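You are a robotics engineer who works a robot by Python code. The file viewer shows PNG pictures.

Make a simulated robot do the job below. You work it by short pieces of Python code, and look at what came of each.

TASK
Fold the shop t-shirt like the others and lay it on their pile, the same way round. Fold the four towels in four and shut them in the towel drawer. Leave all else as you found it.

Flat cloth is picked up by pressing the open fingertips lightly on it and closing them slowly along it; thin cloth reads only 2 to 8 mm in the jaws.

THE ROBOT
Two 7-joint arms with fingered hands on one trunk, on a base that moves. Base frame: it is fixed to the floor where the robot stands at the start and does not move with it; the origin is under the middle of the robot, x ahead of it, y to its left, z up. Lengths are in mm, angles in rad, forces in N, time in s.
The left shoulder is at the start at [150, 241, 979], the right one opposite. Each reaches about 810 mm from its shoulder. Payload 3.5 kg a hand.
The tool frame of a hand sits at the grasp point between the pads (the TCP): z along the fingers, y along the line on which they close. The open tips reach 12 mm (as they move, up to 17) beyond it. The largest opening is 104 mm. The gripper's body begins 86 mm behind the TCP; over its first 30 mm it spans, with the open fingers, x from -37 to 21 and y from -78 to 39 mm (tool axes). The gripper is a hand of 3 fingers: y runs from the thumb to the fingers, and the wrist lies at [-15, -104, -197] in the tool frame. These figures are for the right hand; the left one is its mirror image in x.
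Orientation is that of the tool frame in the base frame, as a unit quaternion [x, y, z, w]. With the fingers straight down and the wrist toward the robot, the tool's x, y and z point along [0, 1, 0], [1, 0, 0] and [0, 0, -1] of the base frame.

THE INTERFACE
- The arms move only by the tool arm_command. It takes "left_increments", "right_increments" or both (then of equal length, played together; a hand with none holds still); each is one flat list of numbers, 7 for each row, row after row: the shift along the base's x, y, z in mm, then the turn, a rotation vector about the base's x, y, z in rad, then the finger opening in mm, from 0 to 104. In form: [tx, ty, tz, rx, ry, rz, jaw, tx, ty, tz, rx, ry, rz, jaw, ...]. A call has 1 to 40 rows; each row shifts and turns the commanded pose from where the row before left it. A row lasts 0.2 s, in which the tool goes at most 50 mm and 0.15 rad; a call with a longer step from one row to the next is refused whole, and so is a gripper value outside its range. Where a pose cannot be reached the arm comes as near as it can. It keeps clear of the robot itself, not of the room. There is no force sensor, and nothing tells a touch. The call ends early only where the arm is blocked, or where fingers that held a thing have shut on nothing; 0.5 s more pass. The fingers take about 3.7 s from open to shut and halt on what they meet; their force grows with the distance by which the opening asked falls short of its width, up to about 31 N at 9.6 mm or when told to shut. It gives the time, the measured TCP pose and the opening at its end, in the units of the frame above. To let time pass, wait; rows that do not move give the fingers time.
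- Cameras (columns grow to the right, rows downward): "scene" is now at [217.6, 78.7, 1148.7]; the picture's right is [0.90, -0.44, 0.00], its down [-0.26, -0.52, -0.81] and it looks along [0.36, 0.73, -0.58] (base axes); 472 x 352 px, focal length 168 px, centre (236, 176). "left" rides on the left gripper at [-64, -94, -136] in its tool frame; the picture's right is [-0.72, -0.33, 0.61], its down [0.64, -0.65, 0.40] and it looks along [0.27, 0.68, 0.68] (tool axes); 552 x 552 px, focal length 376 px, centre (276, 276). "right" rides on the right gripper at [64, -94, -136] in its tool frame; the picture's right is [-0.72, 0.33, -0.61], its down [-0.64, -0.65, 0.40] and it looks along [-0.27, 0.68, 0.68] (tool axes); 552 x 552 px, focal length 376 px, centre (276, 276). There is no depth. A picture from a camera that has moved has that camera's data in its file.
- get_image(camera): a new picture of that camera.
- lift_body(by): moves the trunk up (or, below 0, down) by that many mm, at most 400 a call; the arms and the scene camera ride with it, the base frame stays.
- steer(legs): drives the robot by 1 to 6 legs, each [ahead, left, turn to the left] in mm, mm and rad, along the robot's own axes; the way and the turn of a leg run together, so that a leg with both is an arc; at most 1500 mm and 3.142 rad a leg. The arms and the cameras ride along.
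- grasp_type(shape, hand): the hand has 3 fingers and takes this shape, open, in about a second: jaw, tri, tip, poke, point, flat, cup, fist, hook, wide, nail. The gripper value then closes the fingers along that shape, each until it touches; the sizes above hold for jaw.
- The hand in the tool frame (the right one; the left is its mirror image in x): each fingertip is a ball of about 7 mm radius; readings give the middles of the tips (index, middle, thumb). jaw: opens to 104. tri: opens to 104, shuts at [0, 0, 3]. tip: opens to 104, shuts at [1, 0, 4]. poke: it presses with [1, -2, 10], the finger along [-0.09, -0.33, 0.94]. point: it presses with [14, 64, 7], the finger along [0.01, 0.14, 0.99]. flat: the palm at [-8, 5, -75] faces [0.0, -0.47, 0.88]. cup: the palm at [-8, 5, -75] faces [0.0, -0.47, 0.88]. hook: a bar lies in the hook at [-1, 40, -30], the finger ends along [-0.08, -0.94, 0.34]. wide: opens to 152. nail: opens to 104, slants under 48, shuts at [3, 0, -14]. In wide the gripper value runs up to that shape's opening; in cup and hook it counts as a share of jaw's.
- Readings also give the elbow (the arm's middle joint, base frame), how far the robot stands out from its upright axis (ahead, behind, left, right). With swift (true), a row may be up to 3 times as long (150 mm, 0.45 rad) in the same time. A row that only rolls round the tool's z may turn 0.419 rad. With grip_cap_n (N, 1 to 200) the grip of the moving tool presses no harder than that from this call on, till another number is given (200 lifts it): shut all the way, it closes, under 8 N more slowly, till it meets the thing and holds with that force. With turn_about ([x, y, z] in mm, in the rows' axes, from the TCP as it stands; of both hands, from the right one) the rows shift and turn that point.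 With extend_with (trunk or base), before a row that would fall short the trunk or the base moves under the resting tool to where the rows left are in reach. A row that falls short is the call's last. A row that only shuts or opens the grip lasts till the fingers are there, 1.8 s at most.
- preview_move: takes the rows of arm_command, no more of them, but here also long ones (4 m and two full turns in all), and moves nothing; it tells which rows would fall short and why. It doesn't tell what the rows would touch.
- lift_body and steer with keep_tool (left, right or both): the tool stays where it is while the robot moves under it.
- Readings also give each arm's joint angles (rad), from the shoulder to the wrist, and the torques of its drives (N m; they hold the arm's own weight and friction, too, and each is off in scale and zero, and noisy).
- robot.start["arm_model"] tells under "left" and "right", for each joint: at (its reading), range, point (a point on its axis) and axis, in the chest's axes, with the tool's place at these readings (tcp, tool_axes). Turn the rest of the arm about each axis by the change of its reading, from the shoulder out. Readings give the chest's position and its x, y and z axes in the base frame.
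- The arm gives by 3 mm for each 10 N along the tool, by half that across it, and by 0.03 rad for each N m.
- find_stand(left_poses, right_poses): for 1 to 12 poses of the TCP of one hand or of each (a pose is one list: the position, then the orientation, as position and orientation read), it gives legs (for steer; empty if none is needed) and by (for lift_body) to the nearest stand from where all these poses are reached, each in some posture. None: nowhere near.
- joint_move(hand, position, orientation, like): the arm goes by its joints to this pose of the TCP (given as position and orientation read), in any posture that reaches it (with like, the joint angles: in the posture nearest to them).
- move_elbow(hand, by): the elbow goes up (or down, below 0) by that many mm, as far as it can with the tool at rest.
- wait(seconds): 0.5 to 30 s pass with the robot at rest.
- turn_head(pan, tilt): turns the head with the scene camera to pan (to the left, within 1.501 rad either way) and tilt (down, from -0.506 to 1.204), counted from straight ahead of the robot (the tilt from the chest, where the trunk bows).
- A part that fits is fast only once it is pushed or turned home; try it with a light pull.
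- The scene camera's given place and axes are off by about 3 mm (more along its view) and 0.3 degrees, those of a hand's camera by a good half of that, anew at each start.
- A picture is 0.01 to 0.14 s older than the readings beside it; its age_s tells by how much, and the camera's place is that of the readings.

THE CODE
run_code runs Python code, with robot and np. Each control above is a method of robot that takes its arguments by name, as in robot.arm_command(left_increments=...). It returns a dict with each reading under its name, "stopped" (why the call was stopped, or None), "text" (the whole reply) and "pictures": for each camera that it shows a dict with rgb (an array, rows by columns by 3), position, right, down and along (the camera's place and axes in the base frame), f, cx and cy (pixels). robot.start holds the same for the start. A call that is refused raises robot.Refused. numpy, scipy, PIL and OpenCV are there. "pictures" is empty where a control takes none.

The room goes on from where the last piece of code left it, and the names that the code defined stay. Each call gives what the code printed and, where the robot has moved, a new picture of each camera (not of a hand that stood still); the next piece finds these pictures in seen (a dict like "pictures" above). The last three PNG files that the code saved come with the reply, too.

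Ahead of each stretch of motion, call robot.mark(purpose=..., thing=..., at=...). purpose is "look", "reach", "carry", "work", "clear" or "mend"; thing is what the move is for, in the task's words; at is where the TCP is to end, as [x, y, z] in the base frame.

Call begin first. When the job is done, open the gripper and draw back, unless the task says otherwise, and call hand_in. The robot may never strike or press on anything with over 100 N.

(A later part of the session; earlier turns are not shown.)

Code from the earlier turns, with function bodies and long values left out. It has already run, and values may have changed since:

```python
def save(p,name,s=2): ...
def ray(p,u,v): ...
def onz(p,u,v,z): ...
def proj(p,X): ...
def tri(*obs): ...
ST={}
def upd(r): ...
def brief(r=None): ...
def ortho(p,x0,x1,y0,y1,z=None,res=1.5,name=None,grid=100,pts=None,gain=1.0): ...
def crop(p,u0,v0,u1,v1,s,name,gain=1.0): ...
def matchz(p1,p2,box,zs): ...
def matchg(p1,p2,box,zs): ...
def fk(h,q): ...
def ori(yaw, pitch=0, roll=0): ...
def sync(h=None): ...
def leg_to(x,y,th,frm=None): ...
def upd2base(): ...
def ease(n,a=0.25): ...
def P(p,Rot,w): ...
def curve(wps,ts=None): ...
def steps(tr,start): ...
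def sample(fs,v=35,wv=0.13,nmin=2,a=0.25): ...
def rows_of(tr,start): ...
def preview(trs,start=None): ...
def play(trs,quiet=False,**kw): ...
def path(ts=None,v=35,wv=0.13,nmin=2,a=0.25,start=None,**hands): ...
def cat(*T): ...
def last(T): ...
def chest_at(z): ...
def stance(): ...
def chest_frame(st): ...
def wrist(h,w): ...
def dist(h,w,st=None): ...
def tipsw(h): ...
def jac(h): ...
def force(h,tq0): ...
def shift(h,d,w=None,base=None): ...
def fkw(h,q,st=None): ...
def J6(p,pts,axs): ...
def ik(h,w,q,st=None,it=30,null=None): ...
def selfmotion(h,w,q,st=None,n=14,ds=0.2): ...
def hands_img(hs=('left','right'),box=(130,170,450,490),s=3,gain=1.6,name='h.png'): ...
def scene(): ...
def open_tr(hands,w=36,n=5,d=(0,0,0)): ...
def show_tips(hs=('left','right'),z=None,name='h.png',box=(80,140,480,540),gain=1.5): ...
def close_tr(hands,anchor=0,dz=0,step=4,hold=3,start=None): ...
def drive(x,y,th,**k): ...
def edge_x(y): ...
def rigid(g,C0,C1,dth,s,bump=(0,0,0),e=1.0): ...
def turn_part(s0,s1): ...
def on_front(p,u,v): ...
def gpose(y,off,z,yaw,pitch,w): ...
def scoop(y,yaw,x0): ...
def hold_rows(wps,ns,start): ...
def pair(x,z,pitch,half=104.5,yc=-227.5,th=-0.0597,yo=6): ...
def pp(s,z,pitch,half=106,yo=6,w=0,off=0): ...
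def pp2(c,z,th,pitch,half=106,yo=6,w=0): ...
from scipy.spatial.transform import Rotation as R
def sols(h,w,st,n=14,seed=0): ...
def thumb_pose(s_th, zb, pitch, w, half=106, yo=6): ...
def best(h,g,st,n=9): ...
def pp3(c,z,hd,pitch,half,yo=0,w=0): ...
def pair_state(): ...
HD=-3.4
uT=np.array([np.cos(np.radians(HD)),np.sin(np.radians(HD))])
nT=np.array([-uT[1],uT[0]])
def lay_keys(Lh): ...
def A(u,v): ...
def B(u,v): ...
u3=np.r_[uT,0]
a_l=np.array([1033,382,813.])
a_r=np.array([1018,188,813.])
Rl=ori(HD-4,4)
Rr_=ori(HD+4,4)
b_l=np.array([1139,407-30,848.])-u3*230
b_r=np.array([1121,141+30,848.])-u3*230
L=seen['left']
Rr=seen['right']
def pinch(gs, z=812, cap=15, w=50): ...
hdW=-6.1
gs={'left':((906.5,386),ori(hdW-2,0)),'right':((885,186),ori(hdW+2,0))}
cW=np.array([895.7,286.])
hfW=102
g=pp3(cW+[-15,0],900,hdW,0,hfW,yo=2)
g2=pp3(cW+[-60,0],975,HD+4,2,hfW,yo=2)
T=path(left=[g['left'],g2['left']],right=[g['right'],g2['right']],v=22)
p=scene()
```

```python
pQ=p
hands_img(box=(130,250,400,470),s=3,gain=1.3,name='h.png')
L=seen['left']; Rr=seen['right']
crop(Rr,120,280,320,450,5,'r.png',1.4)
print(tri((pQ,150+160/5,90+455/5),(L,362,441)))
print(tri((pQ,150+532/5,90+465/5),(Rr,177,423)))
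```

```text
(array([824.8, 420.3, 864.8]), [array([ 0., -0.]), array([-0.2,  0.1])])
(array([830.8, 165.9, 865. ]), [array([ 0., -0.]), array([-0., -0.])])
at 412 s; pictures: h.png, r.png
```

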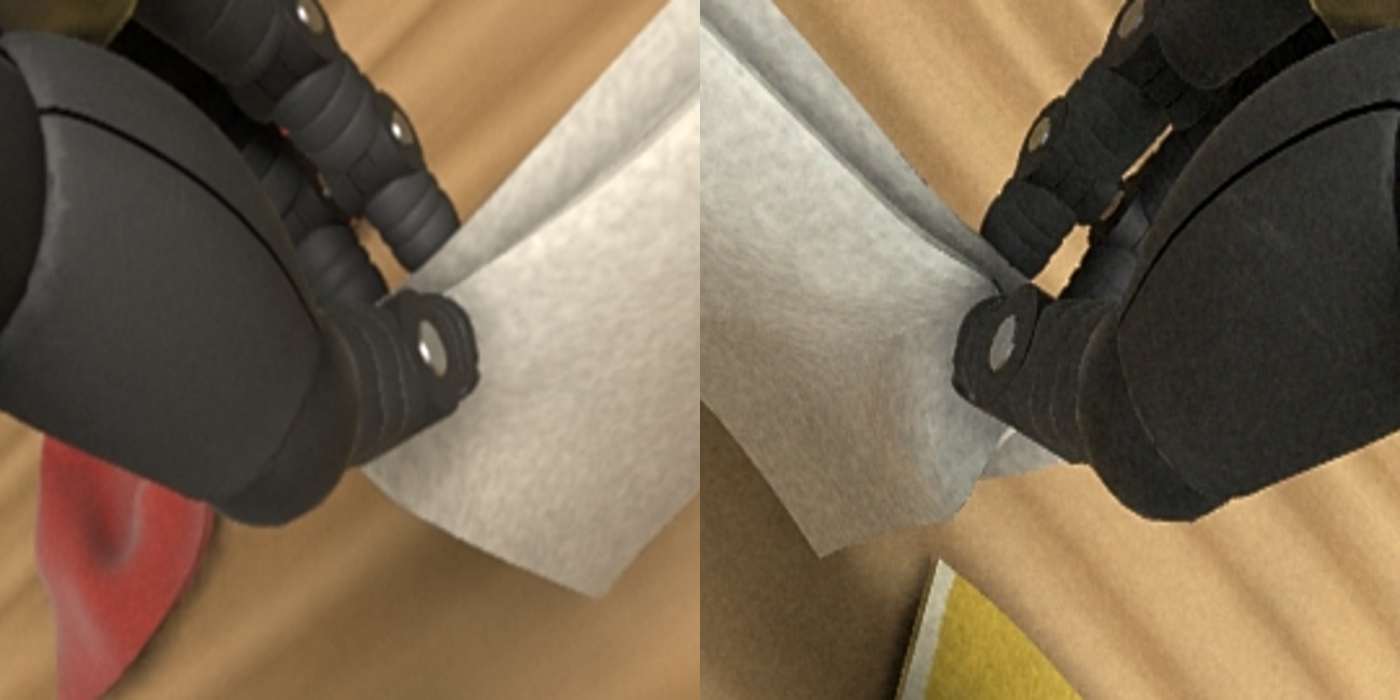

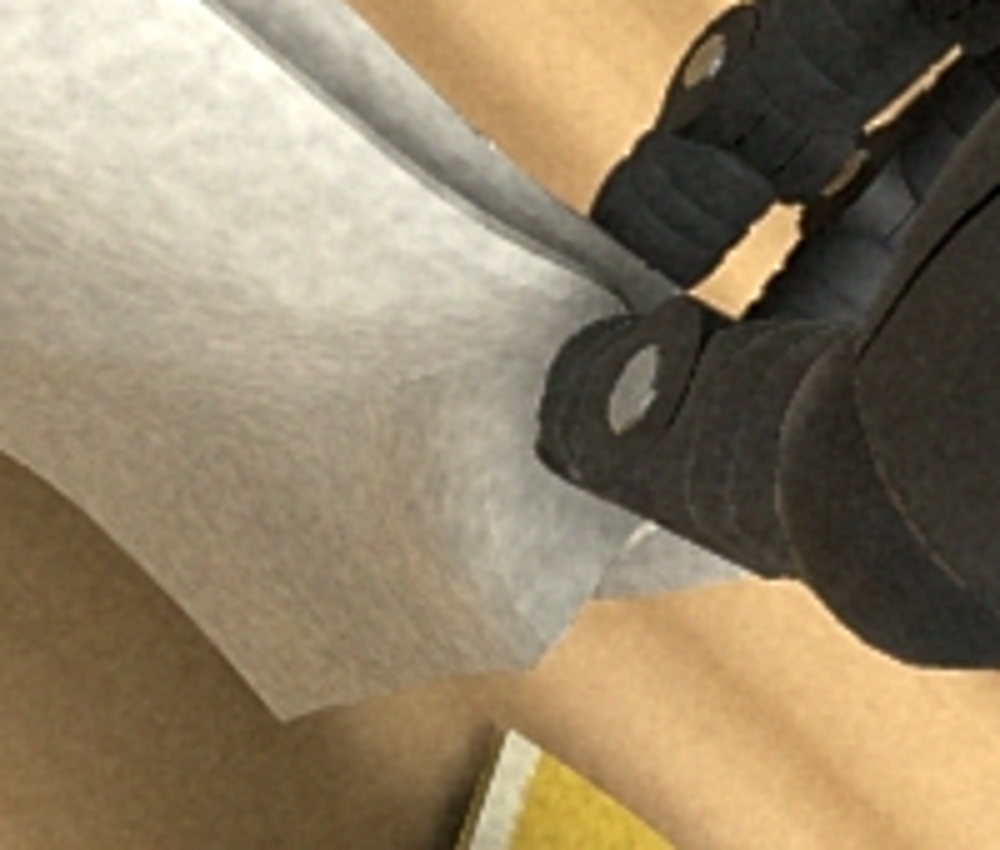

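```python
robot.mark(purpose="carry", thing="half-folded white towel to a free spot", at=[570,-20,824])
drive(105,0,-0.06)
c0,hd0,hf=pair_state(); print(c0,hd0,hf)
E=np.array([688,-30.])
Lh=110
W=[pp3(E+uT*26,802+Lh+22,HD,6,hf,yo=2)]+[pp3(E+uT*s,z,HD,pi,hf,yo=2) for s,z,pi in lay_keys(Lh)]
print([(round(dist('left',x['left'])),round(dist('right',x['right']))) for x in W])
T=path(left=[x['left'] for x in W],right=[x['right'] for x in W],v=18,wv=0.1)
s1=-Lh-10
x=pp3(E+uT*(s1-4),824,HD,30,hf,yo=2,w=26)
T2=path(left=[x['left']],right=[x['right']],nmin=4,start=last(T))
W=[pp3(E+uT*(s1-30),826,HD,30,hf,2,30),pp3(E+uT*(s1-52),852,HD,24,hf+5,2,40),pp3(E+uT*(s1-20),960,HD,8,hf+40,2,50)]
T3=path(left=[x['left'] for x in W],right=[x['right'] for x in W],v=24,start=last(T2))
print(preview(cat(T,T2,T3)),ST['left']['w'],ST['right']['w'])
```

```text
left [654.5 118.6 974.5] [0.757 0.653 0.012 0.014] w 9.3 q [1.969, 0.759, -1.812, 2.021, 1.021, -1.192, 1.325] el [443.0, 408.0, 1204.0]
right [632.5 -85.1 975. ] [0.734 0.679 0.011 0.013] w 4.9 q [1.227, 0.257, -0.941, 1.908, 0.476, -1.909, 1.063] el [435.0, -316.0, 1026.0]
base [102.7, -2.8, -0.06] chest [ 165.2   -4.4 1160.1] t 414.7
stance [ 105.327   -0.801   -0.06  1160.1  ]
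[643.5   16.75 974.75] -6.164163655739616 102.44228863120932
[(423, 427), (405, 408), (373, 377), (341, 345), (320, 324), (316, 321), (311, 315)]
preview(60 rows,k=2): left hand would fall short: row 28 (row 28: joint 4 at its end (1 is at the shoulder); short by 23.0 mm and 0.052 rad; another posture of the arm reaches the last pose; with extend_with the robot looks for a place from which the rows are in reach)
False 9.3 4.9
at 415 s; pictures: scene, right, left
```

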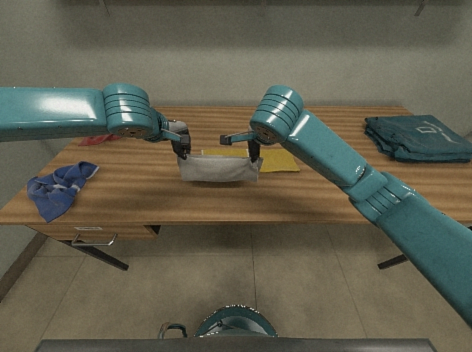

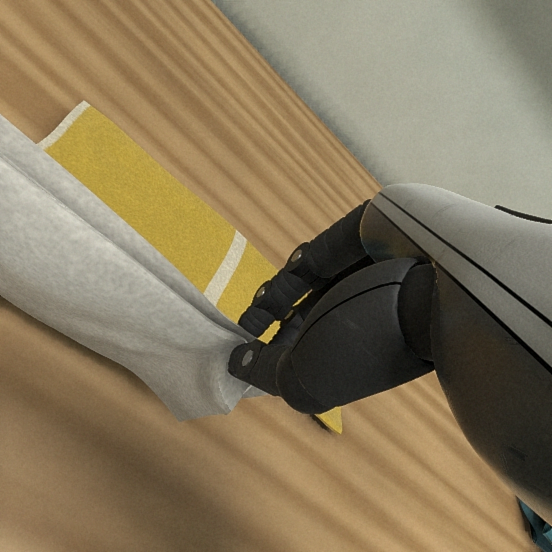

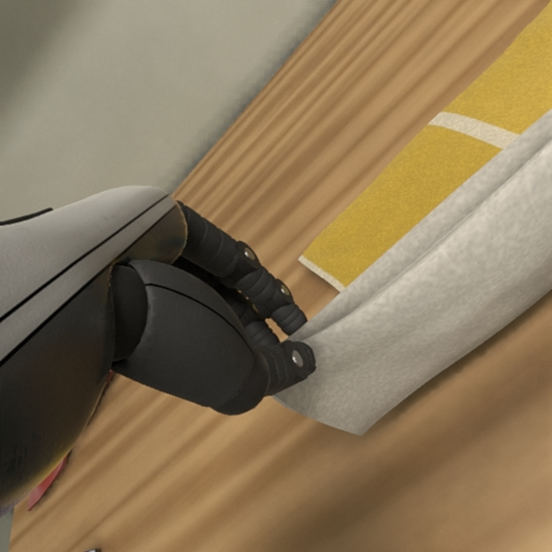

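```python
W=[pp3(E+uT*(s1-28),826,HD,29,hf,2,30),pp3(E+uT*(s1-44),856,HD,16,hf+5,2,40),pp3(E+uT*(s1+30),975,HD,2,hf+50,2,50)]
T3=path(left=[x['left'] for x in W],right=[x['right'] for x in W],v=26,start=last(T2))
assert preview(cat(T,T2,T3))
play(cat(T,T2),quiet=True)
robot.mark(purpose="clear", thing="half-folded white towel", at=[600,-20,975])
play(T3)
p=scene(); pR=p
ortho(p,480,920,-350,200,z=808,res=0.6,name='o.png',grid=50,gain=1.2)
```

```text
preview(63 rows,k=2): every row is in reach
left p [607.2 127.1 975.2] err [ 0.  -0.4  0.2] rot 0.005 w 48.5 tips [[-6.1, 31.7, 4.3], [11.0, 32.4, 4.4], [-0.4, -31.5, 2.6]] 
   q [1.859, 0.838, -1.665, 2.224, 0.956, -1.384, 1.428] tq [11.28, -0.86, 5.6, -1.09, -0.5, 0.01, 0.14] el [433.0, 426.0, 1181.0]
right p [ 589.3 -176.2  975.9] err [0.2 0.6 0.9] rot 0.005 w 48.5 tips [[6.1, 31.7, 3.9], [-10.7, 31.9, 4.8], [0.2, -31.9, 3.2]] 
   q [1.11, 0.578, -0.796, 2.21, 0.639, -1.878, 0.995] tq [9.39, 2.22, 4.11, 2.52, -0.56, 0.35, 0.09] el [386.0, -407.0, 1018.0]
at 431 s; pictures: scene, right, left, o.png
```

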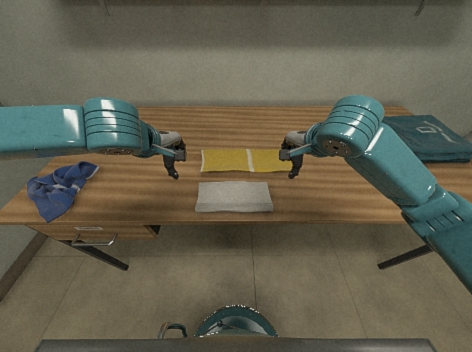

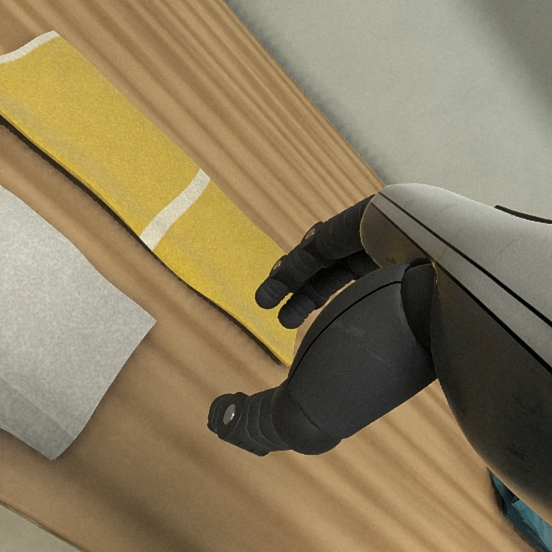

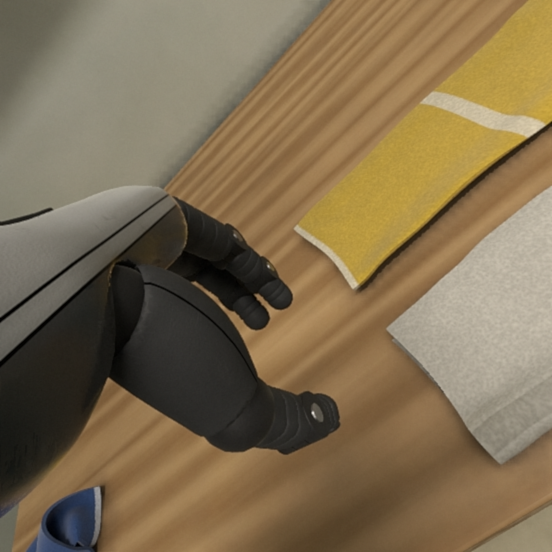

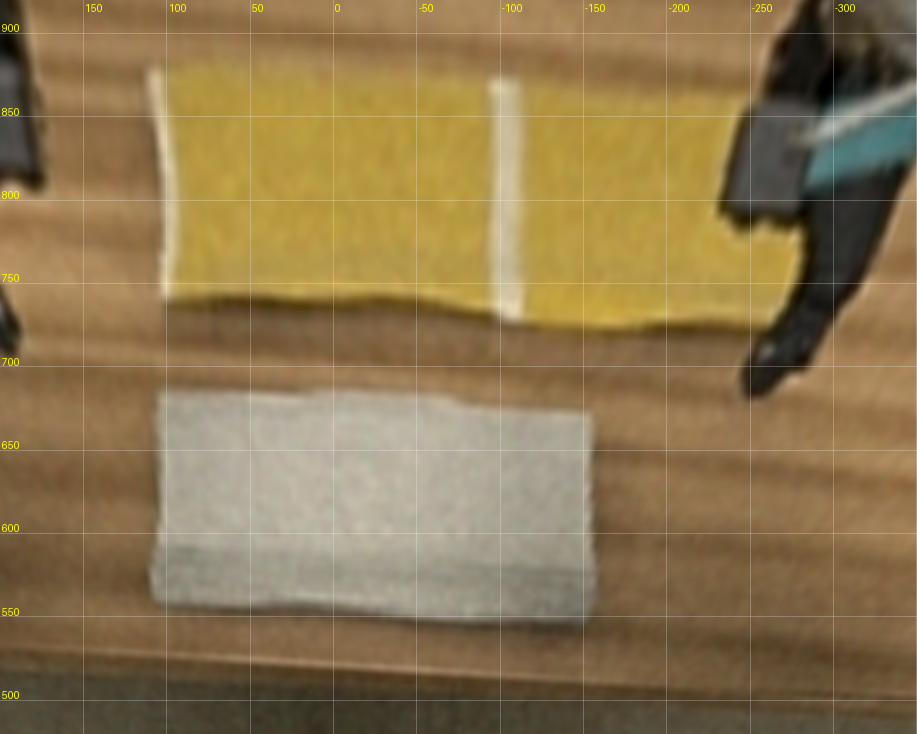

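```python
robot.mark(purpose="reach", thing="crumpled blue towel", at=[640,600,975])
drive(110,610,-0.06)
p=scene(); pS=p; L=seen['left']; Rr=seen['right']; LS=L; RS=Rr
crop(p,185,140,295,235,9,'s0.png',1.6)
```

```text
left [612.4 741.9 975.1] [0.74  0.672 0.012 0.015] w 48.5 q [1.859, 0.838, -1.665, 2.224, 0.955, -1.384, 1.429] el [438.0, 1041.0, 1181.0]
right [594.5 438.7 975.7] [0.714 0.7   0.013 0.013] w 48.5 q [1.11, 0.578, -0.796, 2.21, 0.637, -1.878, 0.995] el [391.0, 209.0, 1018.0]
base [107.5, 614.6, -0.068] chest [ 170.2  610.3 1160.1] t 434.7
stance [ 110.327  613.911   -0.06  1160.1  ]
at 435 s; pictures: scene, right, left, s0.png
```

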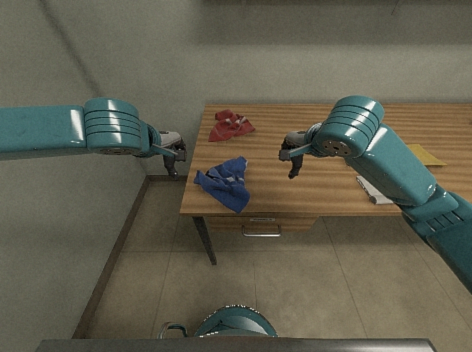

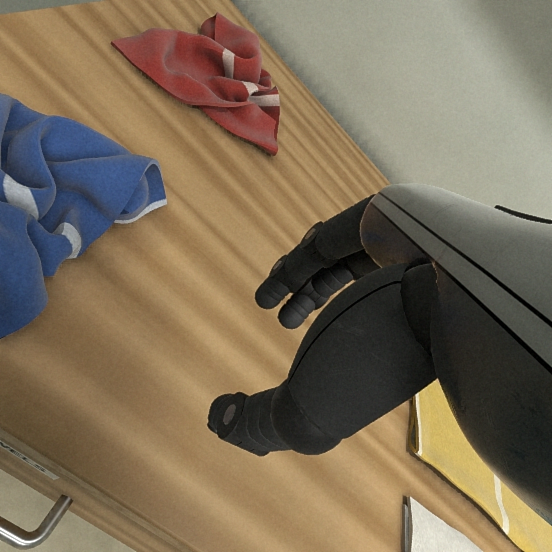

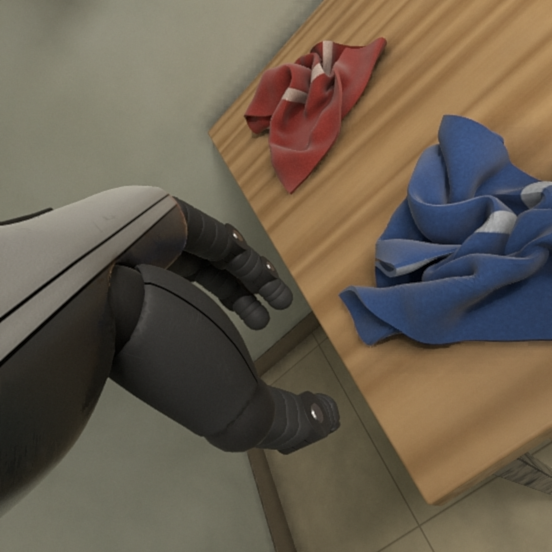

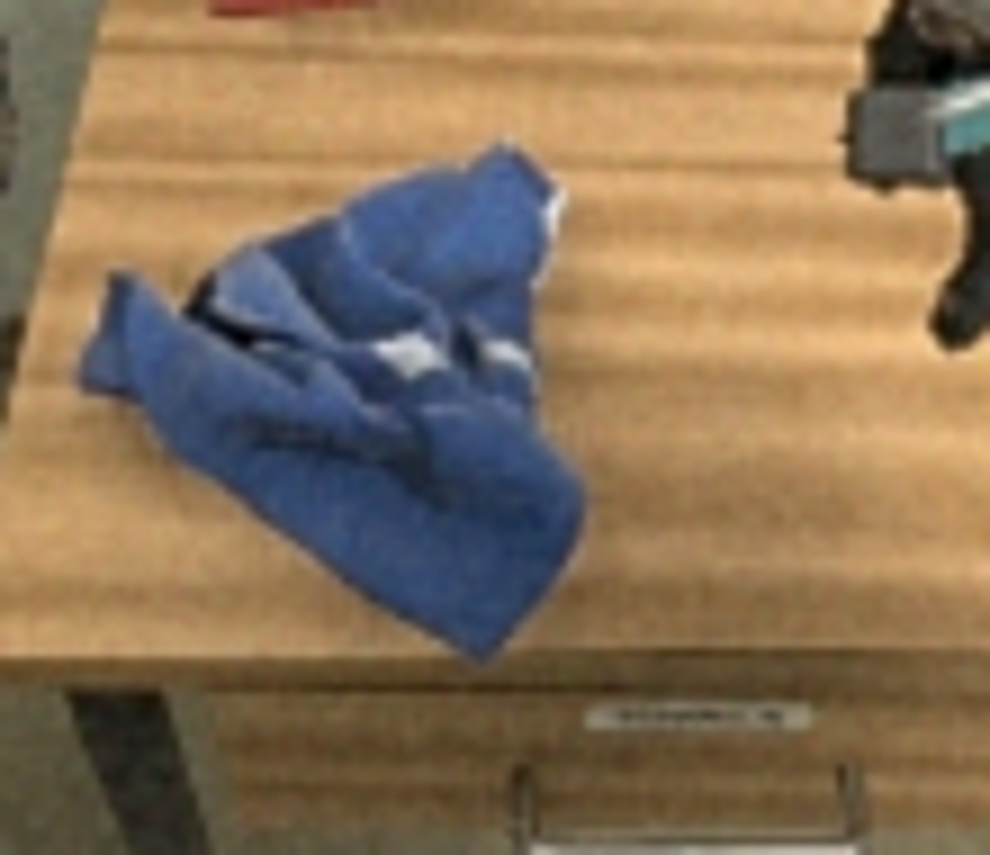

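```python
crop(LS,330,100,552,360,4,'l.png',1.7)
crop(RS,0,80,200,350,4,'r.png',1.5)
ortho(LS,520,860,500,800,z=812,res=0.35,name='o.png',grid=25,gain=1.7)
```

```text
at 435 s; pictures: l.png, r.png, o.png
```

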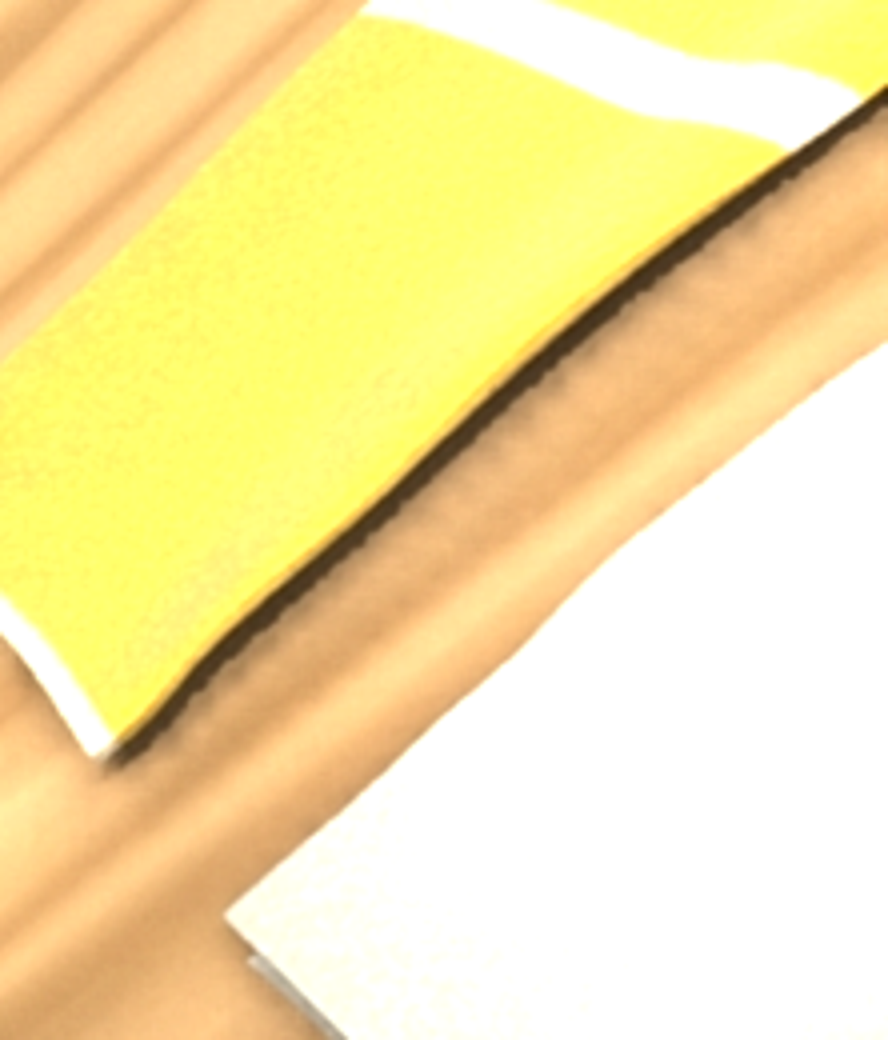

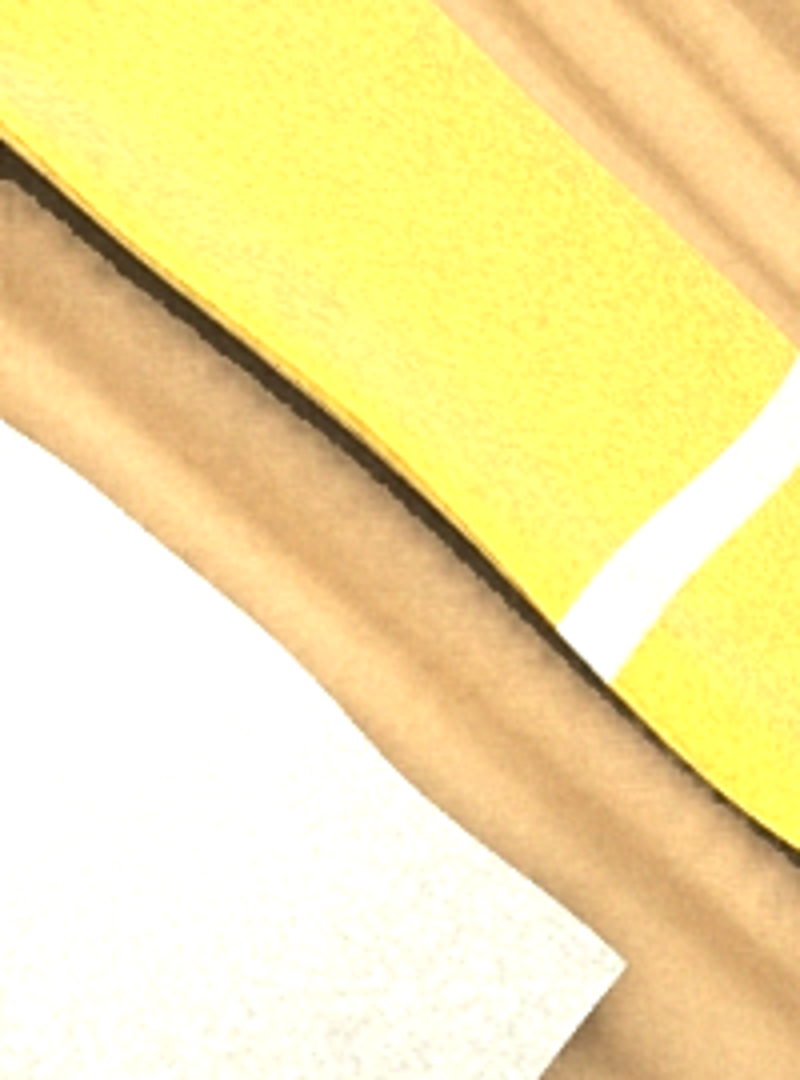

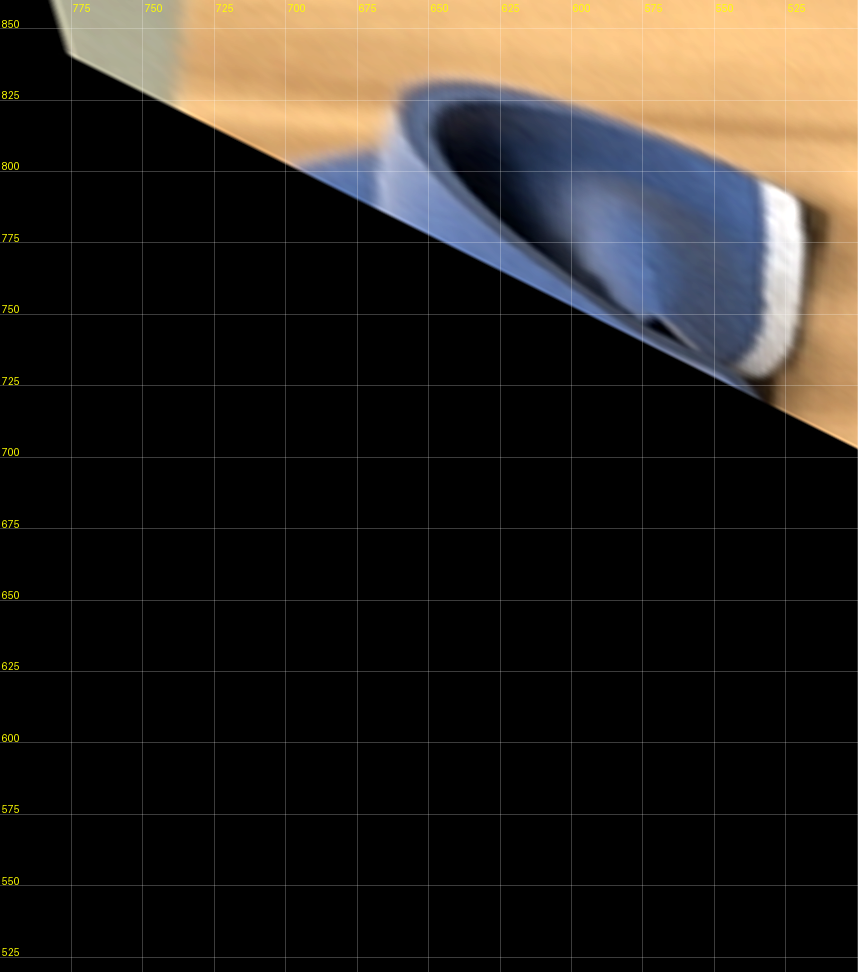

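```python
LS=seen['left']; RS=seen['right']
crop(LS,330,100,552,360,4,'l.png',1.7)
crop(RS,0,80,200,350,4,'r.png',1.5)
ortho(LS,520,860,500,800,z=812,res=0.35,name='o.png',grid=25,gain=1.7)
```

```text
at 435 s; pictures: l.png, r.png, o.png
```

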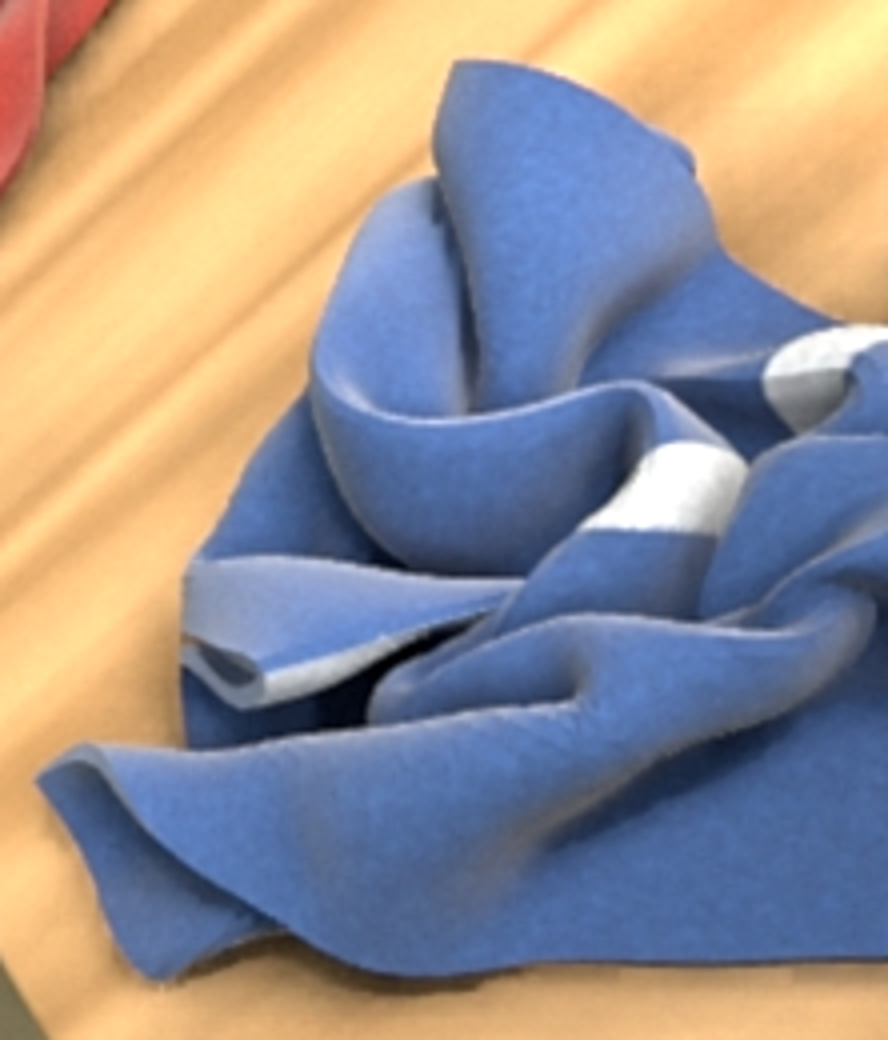

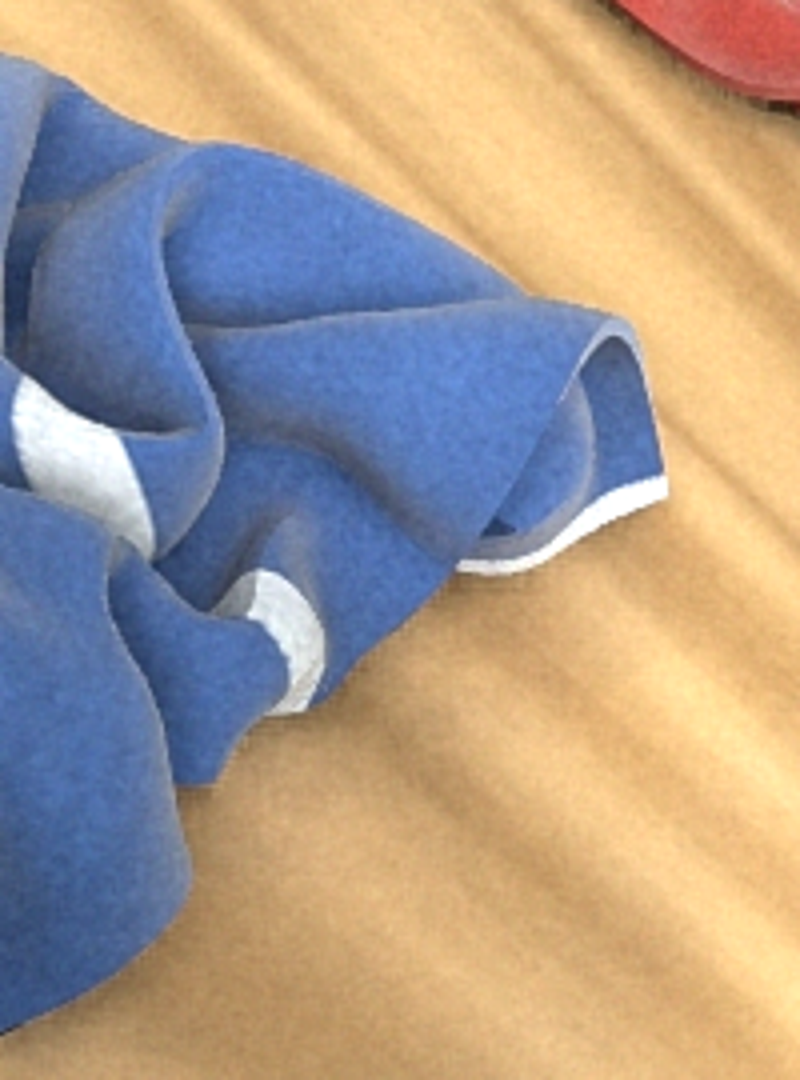

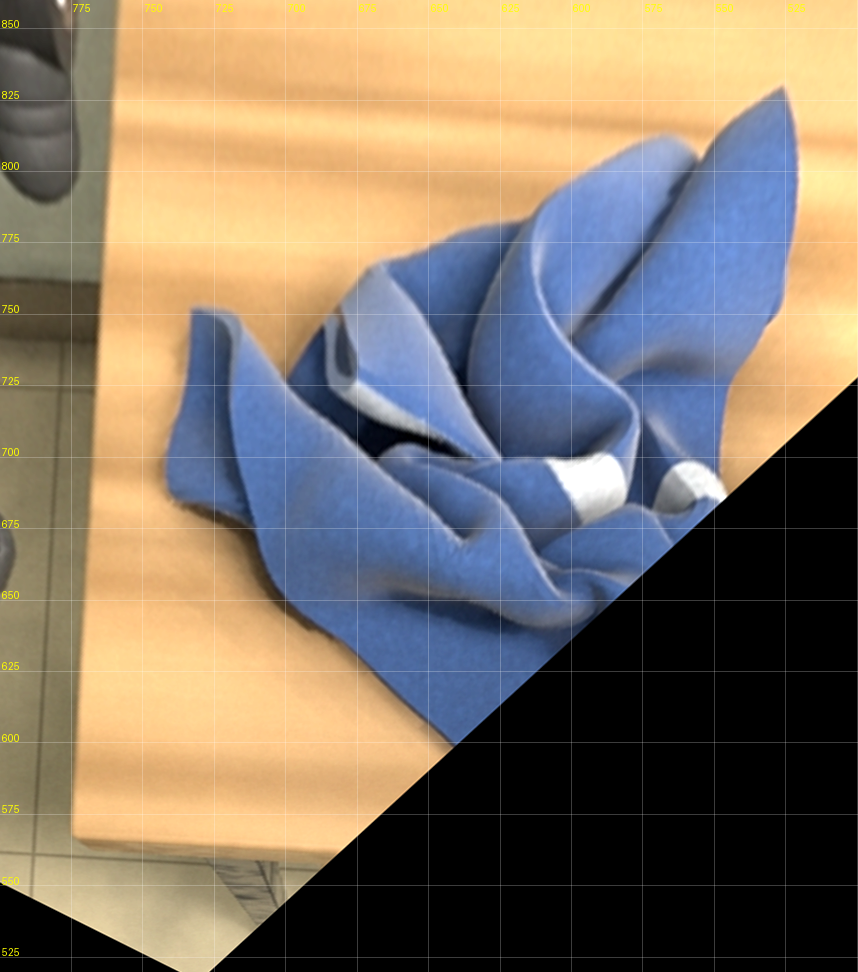

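```python
top=tri((RS,153.7,160.5),(LS,444.2,115.5)); print('arch top',top)
print('C',onz(RS,166.7,203.7,805),tri((RS,166.7,203.7),(pS,185+563/9,140+192/9)))
print('arch near foot',onz(RS,114,221,806))
print('stripe bend',onz(RS,125,223,805))
print('A',onz(pS,185+483/9,140+663/9,804))
print('A right edge',onz(pS,185+583/9,140+510/9,808),onz(RS,0,338,805),onz(RS,47,300,810))
print('AB',onz(LS,552,341,805),onz(LS,465,341,805))
print('B',onz(LS,370,345,805))
print('arch ridge',tri((RS,131,155),(LS,439,138)))
```

```text
arch top (array([772.1, 554.8, 863.1]), [array([ 0.7, -0.8]), array([0.7, 0.8])])
C [797.036 525.064 805.   ] (array([784.1, 524.2, 818.7]), [array([ 0.2, -0.4]), array([0. , 0.1])])
arch near foot [733.848 548.122 806.   ]
stripe bend [740.939 540.246 805.   ]
A [551.159 578.242 804.   ]
A right edge [614.071 533.888 808.   ] [595.204 542.729 805.   ] [633.297 538.694 810.   ]
AB [600.526 640.333 805.   ] [638.277 680.023 805.   ]
B [690.582 740.482 805.   ]
arch ridge (array([763.2, 571.3, 857.6]), [array([ 0.3, -0.4]), array([0.3, 0.4])])
at 435 s; pictures: none, as the robot has not moved
```

```python
def frame(y,z):
    y=np.array(y,float); z=np.array(z,float); z/=np.linalg.norm(z); y=y-z*(y@z); y/=np.linalg.norm(y)
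    return R.from_matrix(np.c_[np.cross(y,z),y,z])
def sideR(yaw,roll):
    # closing direction at heading yaw, fingers leaning to the left of it by roll degrees
    a=np.radians(yaw); r_=np.radians(roll)
    y=np.array([np.cos(a),np.sin(a),0]); l=np.array([-np.sin(a),np.cos(a),0])
    return frame(y,l*np.sin(r_)+np.array([0,0,-np.cos(r_)]))
gA=P([596,589.5,812],ori(51.5,0),44)
gC=P([776,552,829],sideR(28,48),30)
for st in ([200,520,0.3,1160],[200,470,0.45,1160],[230,440,0.6,1160],[180,560,0.2,1160]):
    print(st)
    for h,g in (('left',gA),('right',gC)): print('  ',h,round(dist(h,g,st)),best(h,g,st))
```

```text
[200, 520, 0.3, 1160]
   left 431 [(1184, 0.05), (1065, 0.1)]
   right 462 [(1124, 0.37), (1085, 0.3), (1046, 0.85), (1006, 1.0), (963, 1.0), (918, 0.88), (889, 0.57), (897, 0.25), (933, 0.02)]
[200, 470, 0.45, 1160]
   left 433 [(1183, 0.06), (1067, 0.17)]
   right 441 [(1126, 0.37), (1089, 0.64), (1054, 0.88), (1017, 0.88), (974, 0.88), (924, 0.88), (883, 0.66), (883, 0.31), (919, 0.04)]
[230, 440, 0.6, 1160]
   left 423 [(1188, 0.01), (1058, 0.18), (891, 0.07)]
   right 394 [(1097, 0.66), (1071, 0.66), (1042, 0.66), (1005, 0.66), (950, 0.66), (885, 0.66), (862, 0.38), (895, 0.05)]
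[180, 560, 0.2, 1160]
   left 452 [(1178, 0.04), (1072, 0.12)]
   right 497 [(1119, 0.37), (1081, 0.13), (1043, 0.63), (1004, 0.98), (965, 0.98), (929, 0.78), (910, 0.53), (918, 0.27), (949, 0.07)]
at 435 s; pictures: none, as the robot has not moved
```

```python
for st in ([190,400,0.4,1160],[200,340,0.55,1160],[170,420,0.25,1160],[180,340,0.4,1160]):
    print(st)
    for h,g in (('left',gA),('right',gC)): print('  ',h,round(dist(h,g,st)),best(h,g,st,13))
```

```text
[190, 400, 0.4, 1160]
   left 403 [(1177, 0.35), (1108, 0.33), (1043, 0.14), (983, 0.01), (893, 0.01), (881, 0.13)]
   right 477 [(1092, 0.52), (1063, 0.87), (1035, 1.09), (1006, 1.08), (976, 1.01), (947, 0.91), (921, 0.77), (902, 0.6), (896, 0.4), (905, 0.2), (925, 0.03)]
[200, 340, 0.55, 1160]
   left 411 [(1176, 0.37), (1111, 0.44), (1048, 0.27), (990, 0.15), (939, 0.09), (901, 0.11), (884, 0.16)]
   right 459 [(1094, 0.62), (1066, 0.87), (1038, 0.98), (1009, 0.98), (979, 0.98), (949, 0.98), (919, 0.85), (896, 0.66), (886, 0.44), (893, 0.23), (915, 0.04)]
[170, 420, 0.25, 1160]
   left 395 [(1174, 0.37), (1110, 0.29), (1048, 0.11), (878, 0.07)]
   right 521 [(1084, 0.01), (1057, 0.57), (1030, 0.86), (1004, 0.83), (979, 0.77), (956, 0.68), (939, 0.57), (929, 0.43), (928, 0.28), (938, 0.13), (955, 0.01)]
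[180, 340, 0.4, 1160]
   left 396 [(1172, 0.37), (1112, 0.41), (1055, 0.25), (1001, 0.13), (952, 0.06), (909, 0.05), (882, 0.14), (884, 0.06)]
   right 508 [(1086, 0.48), (1058, 0.87), (1029, 0.91), (1001, 0.88), (974, 0.82), (949, 0.72), (929, 0.6), (918, 0.44), (918, 0.28), (929, 0.12)]
at 435 s; pictures: none, as the robot has not moved
```

```python
robot.mark(purpose="reach", thing="blue towel, two corners of a long edge", at=[776,552,829])
drive(185,370,0.4)
zC=gC['R'].apply([0,0,1])
preA=P(gA['p']+[0,0,45],gA['R'],44); preC=P(gC['p']-zC*70,gC['R'],32)
print(preC['p'])
T=path(left=[preA],right=[preC],v=30)
assert preview(T)
play(T)
p=scene(); pT=p
```

```text
left [578.3 706.4 975.1] [0.569 0.822 0.015 0.012] w 48.5 q [1.859, 0.838, -1.665, 2.224, 0.956, -1.384, 1.429] el [290.0, 898.0, 1181.0]
right [695.7 426.2 975.8] [0.537 0.843 0.017 0.01 ] w 48.5 q [1.11, 0.578, -0.796, 2.211, 0.637, -1.878, 0.995] el [615.1, 130.0, 1018.0]
base [179.7, 372.5, 0.395] chest [ 239.3  393.3 1160.1] t 436.8
stance [ 183.962  370.16     0.396 1160.1  ]
[800.422 506.069 875.839]
preview(9 rows,k=1): every row is in reach
left p [596.2 589.3 857. ] err [ 0.2 -0.2  0. ] rot 0.006 w 44.3 tips [[-6.9, 28.8, 3.7], [10.4, 29.2, 3.3], [0.3, -29.4, 3.0]] 
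   q [1.564, 0.229, -1.744, 1.901, 0.817, -1.815, 2.183] tq [12.07, -0.73, 5.27, 0.31, -0.48, -0.45, 0.17] el [421.0, 774.0, 1100.0]
right p [800.9 506.4 875.8] err [ 0.5  0.3 -0. ] rot 0.003 w 33.5 tips [[6.3, 22.6, 4.7], [-11.2, 22.6, 4.1], [0.5, -23.7, 3.1]] 
   q [0.822, 0.452, -0.499, 1.396, 1.19, -0.939, 0.45] tq [11.0, 3.14, 3.02, 5.34, 0.36, 0.64, 0.03] el [571.0, 141.0, 952.0]
at 439 s; pictures: scene, right, left
```

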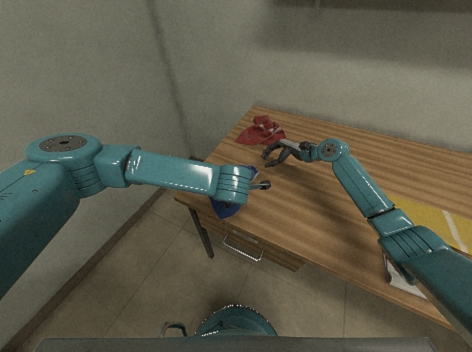

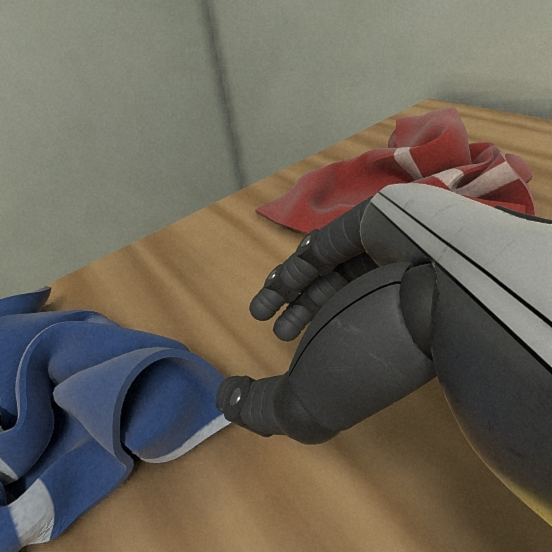

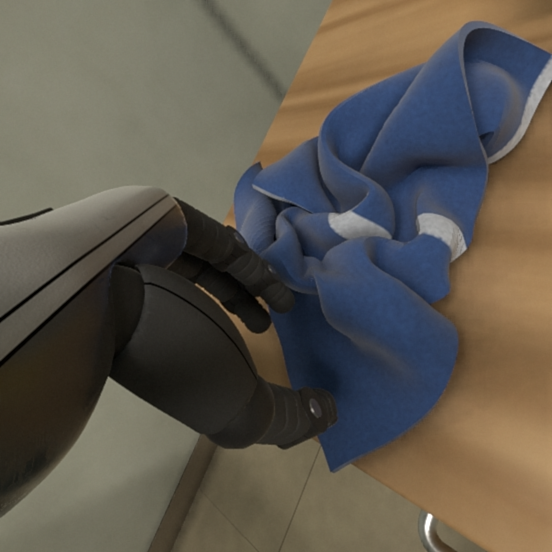

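```python
L=seen['left']; Rr=seen['right']; LT=L; RT=Rr
crop(L,432,0,552,180,6,'l.png',1.8)
crop(Rr,100,330,260,480,6,'r.png',1.8)
```

```text
at 439 s; pictures: l.png, r.png
```

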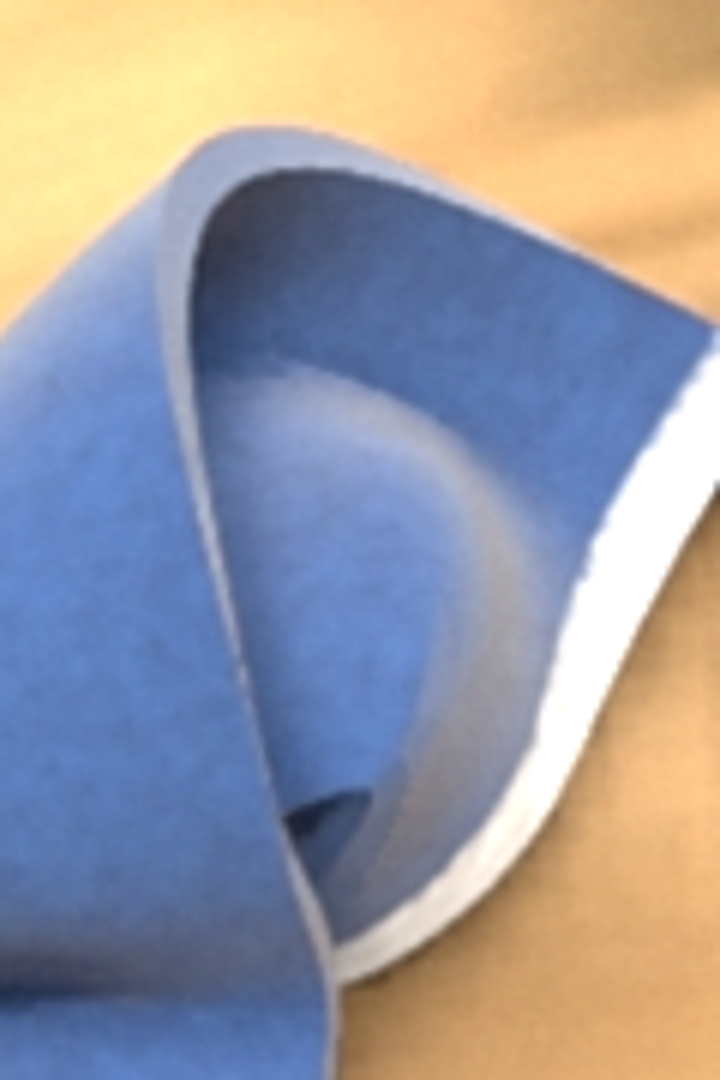

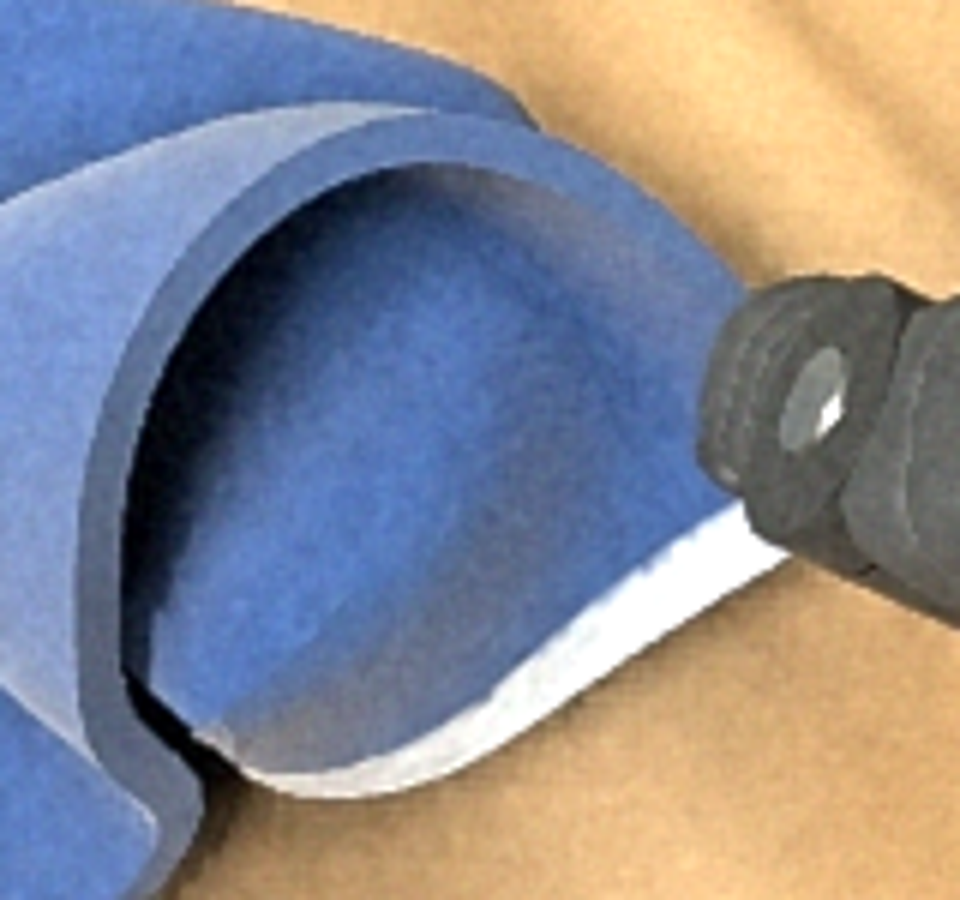

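```python
def ray(p,u,v):
    d=np.array(p['along'])+np.array(p['right'])*(u-p['cx'])/p['f']+np.array(p['down'])*(v-p['cy'])/p['f']
    return np.array(p['position'],float),d/np.linalg.norm(d)
def dense(poly,n=40):
    poly=np.array(poly,float); return np.vstack([np.linspace(poly[i],poly[i+1],n,endpoint=False) for i in range(len(poly)-1)]+[poly[-1:]])
def match(p1,uv,p2,poly):
    o1,d1=ray(p1,*uv); out=[]
    for q in dense(poly):
        o2,d2=ray(p2,*q); n=np.cross(d1,d2); n/=np.linalg.norm(n)
        e=(o2-o1)@n
        t=np.linalg.solve(np.c_[d1,-d2,n],o2-o1)
        out.append((e,o1+d1*t[0]))
    res=[out[i][1].round(0) for i in range(len(out)-1) if out[i][0]*out[i+1][0]<=0]
    return res
polyL=[(432+u/6,v/6) for u,v in [(330,980),(315,915),(280,820),(240,670),(190,450),(175,300),(185,210),(225,158),(285,148),(350,158),(450,192),(600,260),(715,320)]]
polyRS=[(u/4,80+v/4) for u,v in [(457,565),(500,500),(560,395),(590,345),(615,325),(632,340),(650,400),(667,480)]]
for uv in [(100,700),(100,500),(135,370),(200,255),(290,175),(380,142),(450,138),(540,160),(620,200),(690,255),(735,300)]:
    q=(100+uv[0]/6,330+uv[1]/6)
    print(uv,match(RT,q,LT,polyL),match(RT,q,RS,polyRS))
print('inner hump',match(RT,(100+490/6,330+380/6),LT,[(432+u/6,v/6) for u,v in [(230,380),(320,380),(420,430),(480,520),(480,620),(420,780)]]))
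for h in ('left','right'): print(h,tipsw(h))
```

```text
(100, 700) [array([728., 544., 836.]), array([731., 516., 874.])] [array([727., 547., 832.])]
(100, 500) [array([737., 547., 854.]), array([738., 526., 878.])] [array([736., 549., 851.]), array([738., 529., 875.])]
(135, 370) [array([744., 548., 862.]), array([744., 534., 878.])] [array([744., 551., 859.]), array([744., 536., 876.])]
(200, 255) [array([753., 549., 868.]), array([752., 543., 875.])] [array([753., 553., 864.]), array([752., 543., 875.])]
(290, 175) [] [array([762., 554., 865.]), array([762., 548., 870.])]
(380, 142) [] [array([770., 555., 861.]), array([770., 552., 863.])]
(450, 138) [array([777., 560., 850.]), array([775., 552., 859.])] [array([776., 556., 855.]), array([775., 553., 858.])]
(540, 160) [array([786., 567., 832.]), array([781., 549., 852.])] [array([783., 559., 841.]), array([781., 550., 852.])]
(620, 200) [array([793., 573., 811.]), array([785., 546., 845.])] [array([790., 560., 827.]), array([786., 547., 844.])]
(690, 255) [array([800., 578., 788.]), array([788., 541., 837.])] [array([795., 561., 811.]), array([788., 542., 836.])]
(735, 300) [array([805., 581., 770.]), array([789., 538., 832.])] [array([798., 561., 799.]), array([790., 539., 831.])]
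inner hump [array([767., 545., 837.])]
left [[619.431 607.674 853.332]
 [606.078 618.681 853.699]
 [577.799 566.371 853.98 ]]
right [[817.203 523.847 877.336]
 [822.946 513.106 864.755]
 [778.753 497.562 874.078]]
at 439 s; pictures: none, as the robot has not moved
```

```python
polyLS=[(330+u/4,100+v/4) for u,v in [(315,330),(335,270),(370,210),(400,185),(435,178),(450,230)]]
for uv in [(230,5),(330,22),(430,52),(490,82),(525,118)]:
    q=(100+uv[0]/6,330+uv[1]/6); print(uv,match(RT,q,LS,polyLS))
from PIL import Image, ImageDraw
def mark_pts(p,pts,box,s,name,gain=1.5,r=7):
    u0,v0,u1,v1=box
    im=Image.fromarray(np.clip(p['rgb'][v0:v1,u0:u1].astype(float)*gain,0,255).astype('uint8')).resize(((u1-u0)*s,(v1-v0)*s),Image.BICUBIC)
    d=ImageDraw.Draw(im)
    for X in pts:
        uv=proj(p,np.array(X,float)); dep=(np.array(X)-np.array(p['position']))@np.array(p['along']); rr=r*p['f']/dep*s
        x,y=(uv[0]-u0)*s,(uv[1]-v0)*s; d.ellipse([x-rr,y-rr,x+rr,y+rr],outline=(255,0,255),width=2)
    im.save(name)
RC=sideR(24,48); yC=RC.apply([0,1,0]); zC=RC.apply([0,0,1])
rim=np.array([786,546,843.]); thumb=rim+zC*10-yC*10
wC=24; pC_=thumb+yC*(wC/2+8)-zC*3
tips=[pC_+RC.apply(t) for t in ([6,wC/2+7,4],[-11,wC/2+7,4],[0,-wC/2-8,3])]
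print(np.round(tips))
mark_pts(RT,tips,(100,310,280,480),5,'r.png'); mark_pts(LT,tips,(420,0,552,180),5,'l.png'); mark_pts(LS,tips,(390,90,510,210),6,'s0.png')
```

```text
(230, 5) [array([770., 590., 852.])]
(330, 22) [array([777., 588., 845.])]
(430, 52) [array([783., 580., 840.])]
(490, 82) [array([786., 575., 837.])]
(525, 118) [array([787., 570., 835.])]
[[808. 569. 840.]
 [812. 559. 827.]
 [774. 549. 836.]]
at 439 s; pictures: r.png, l.png, s0.png
```

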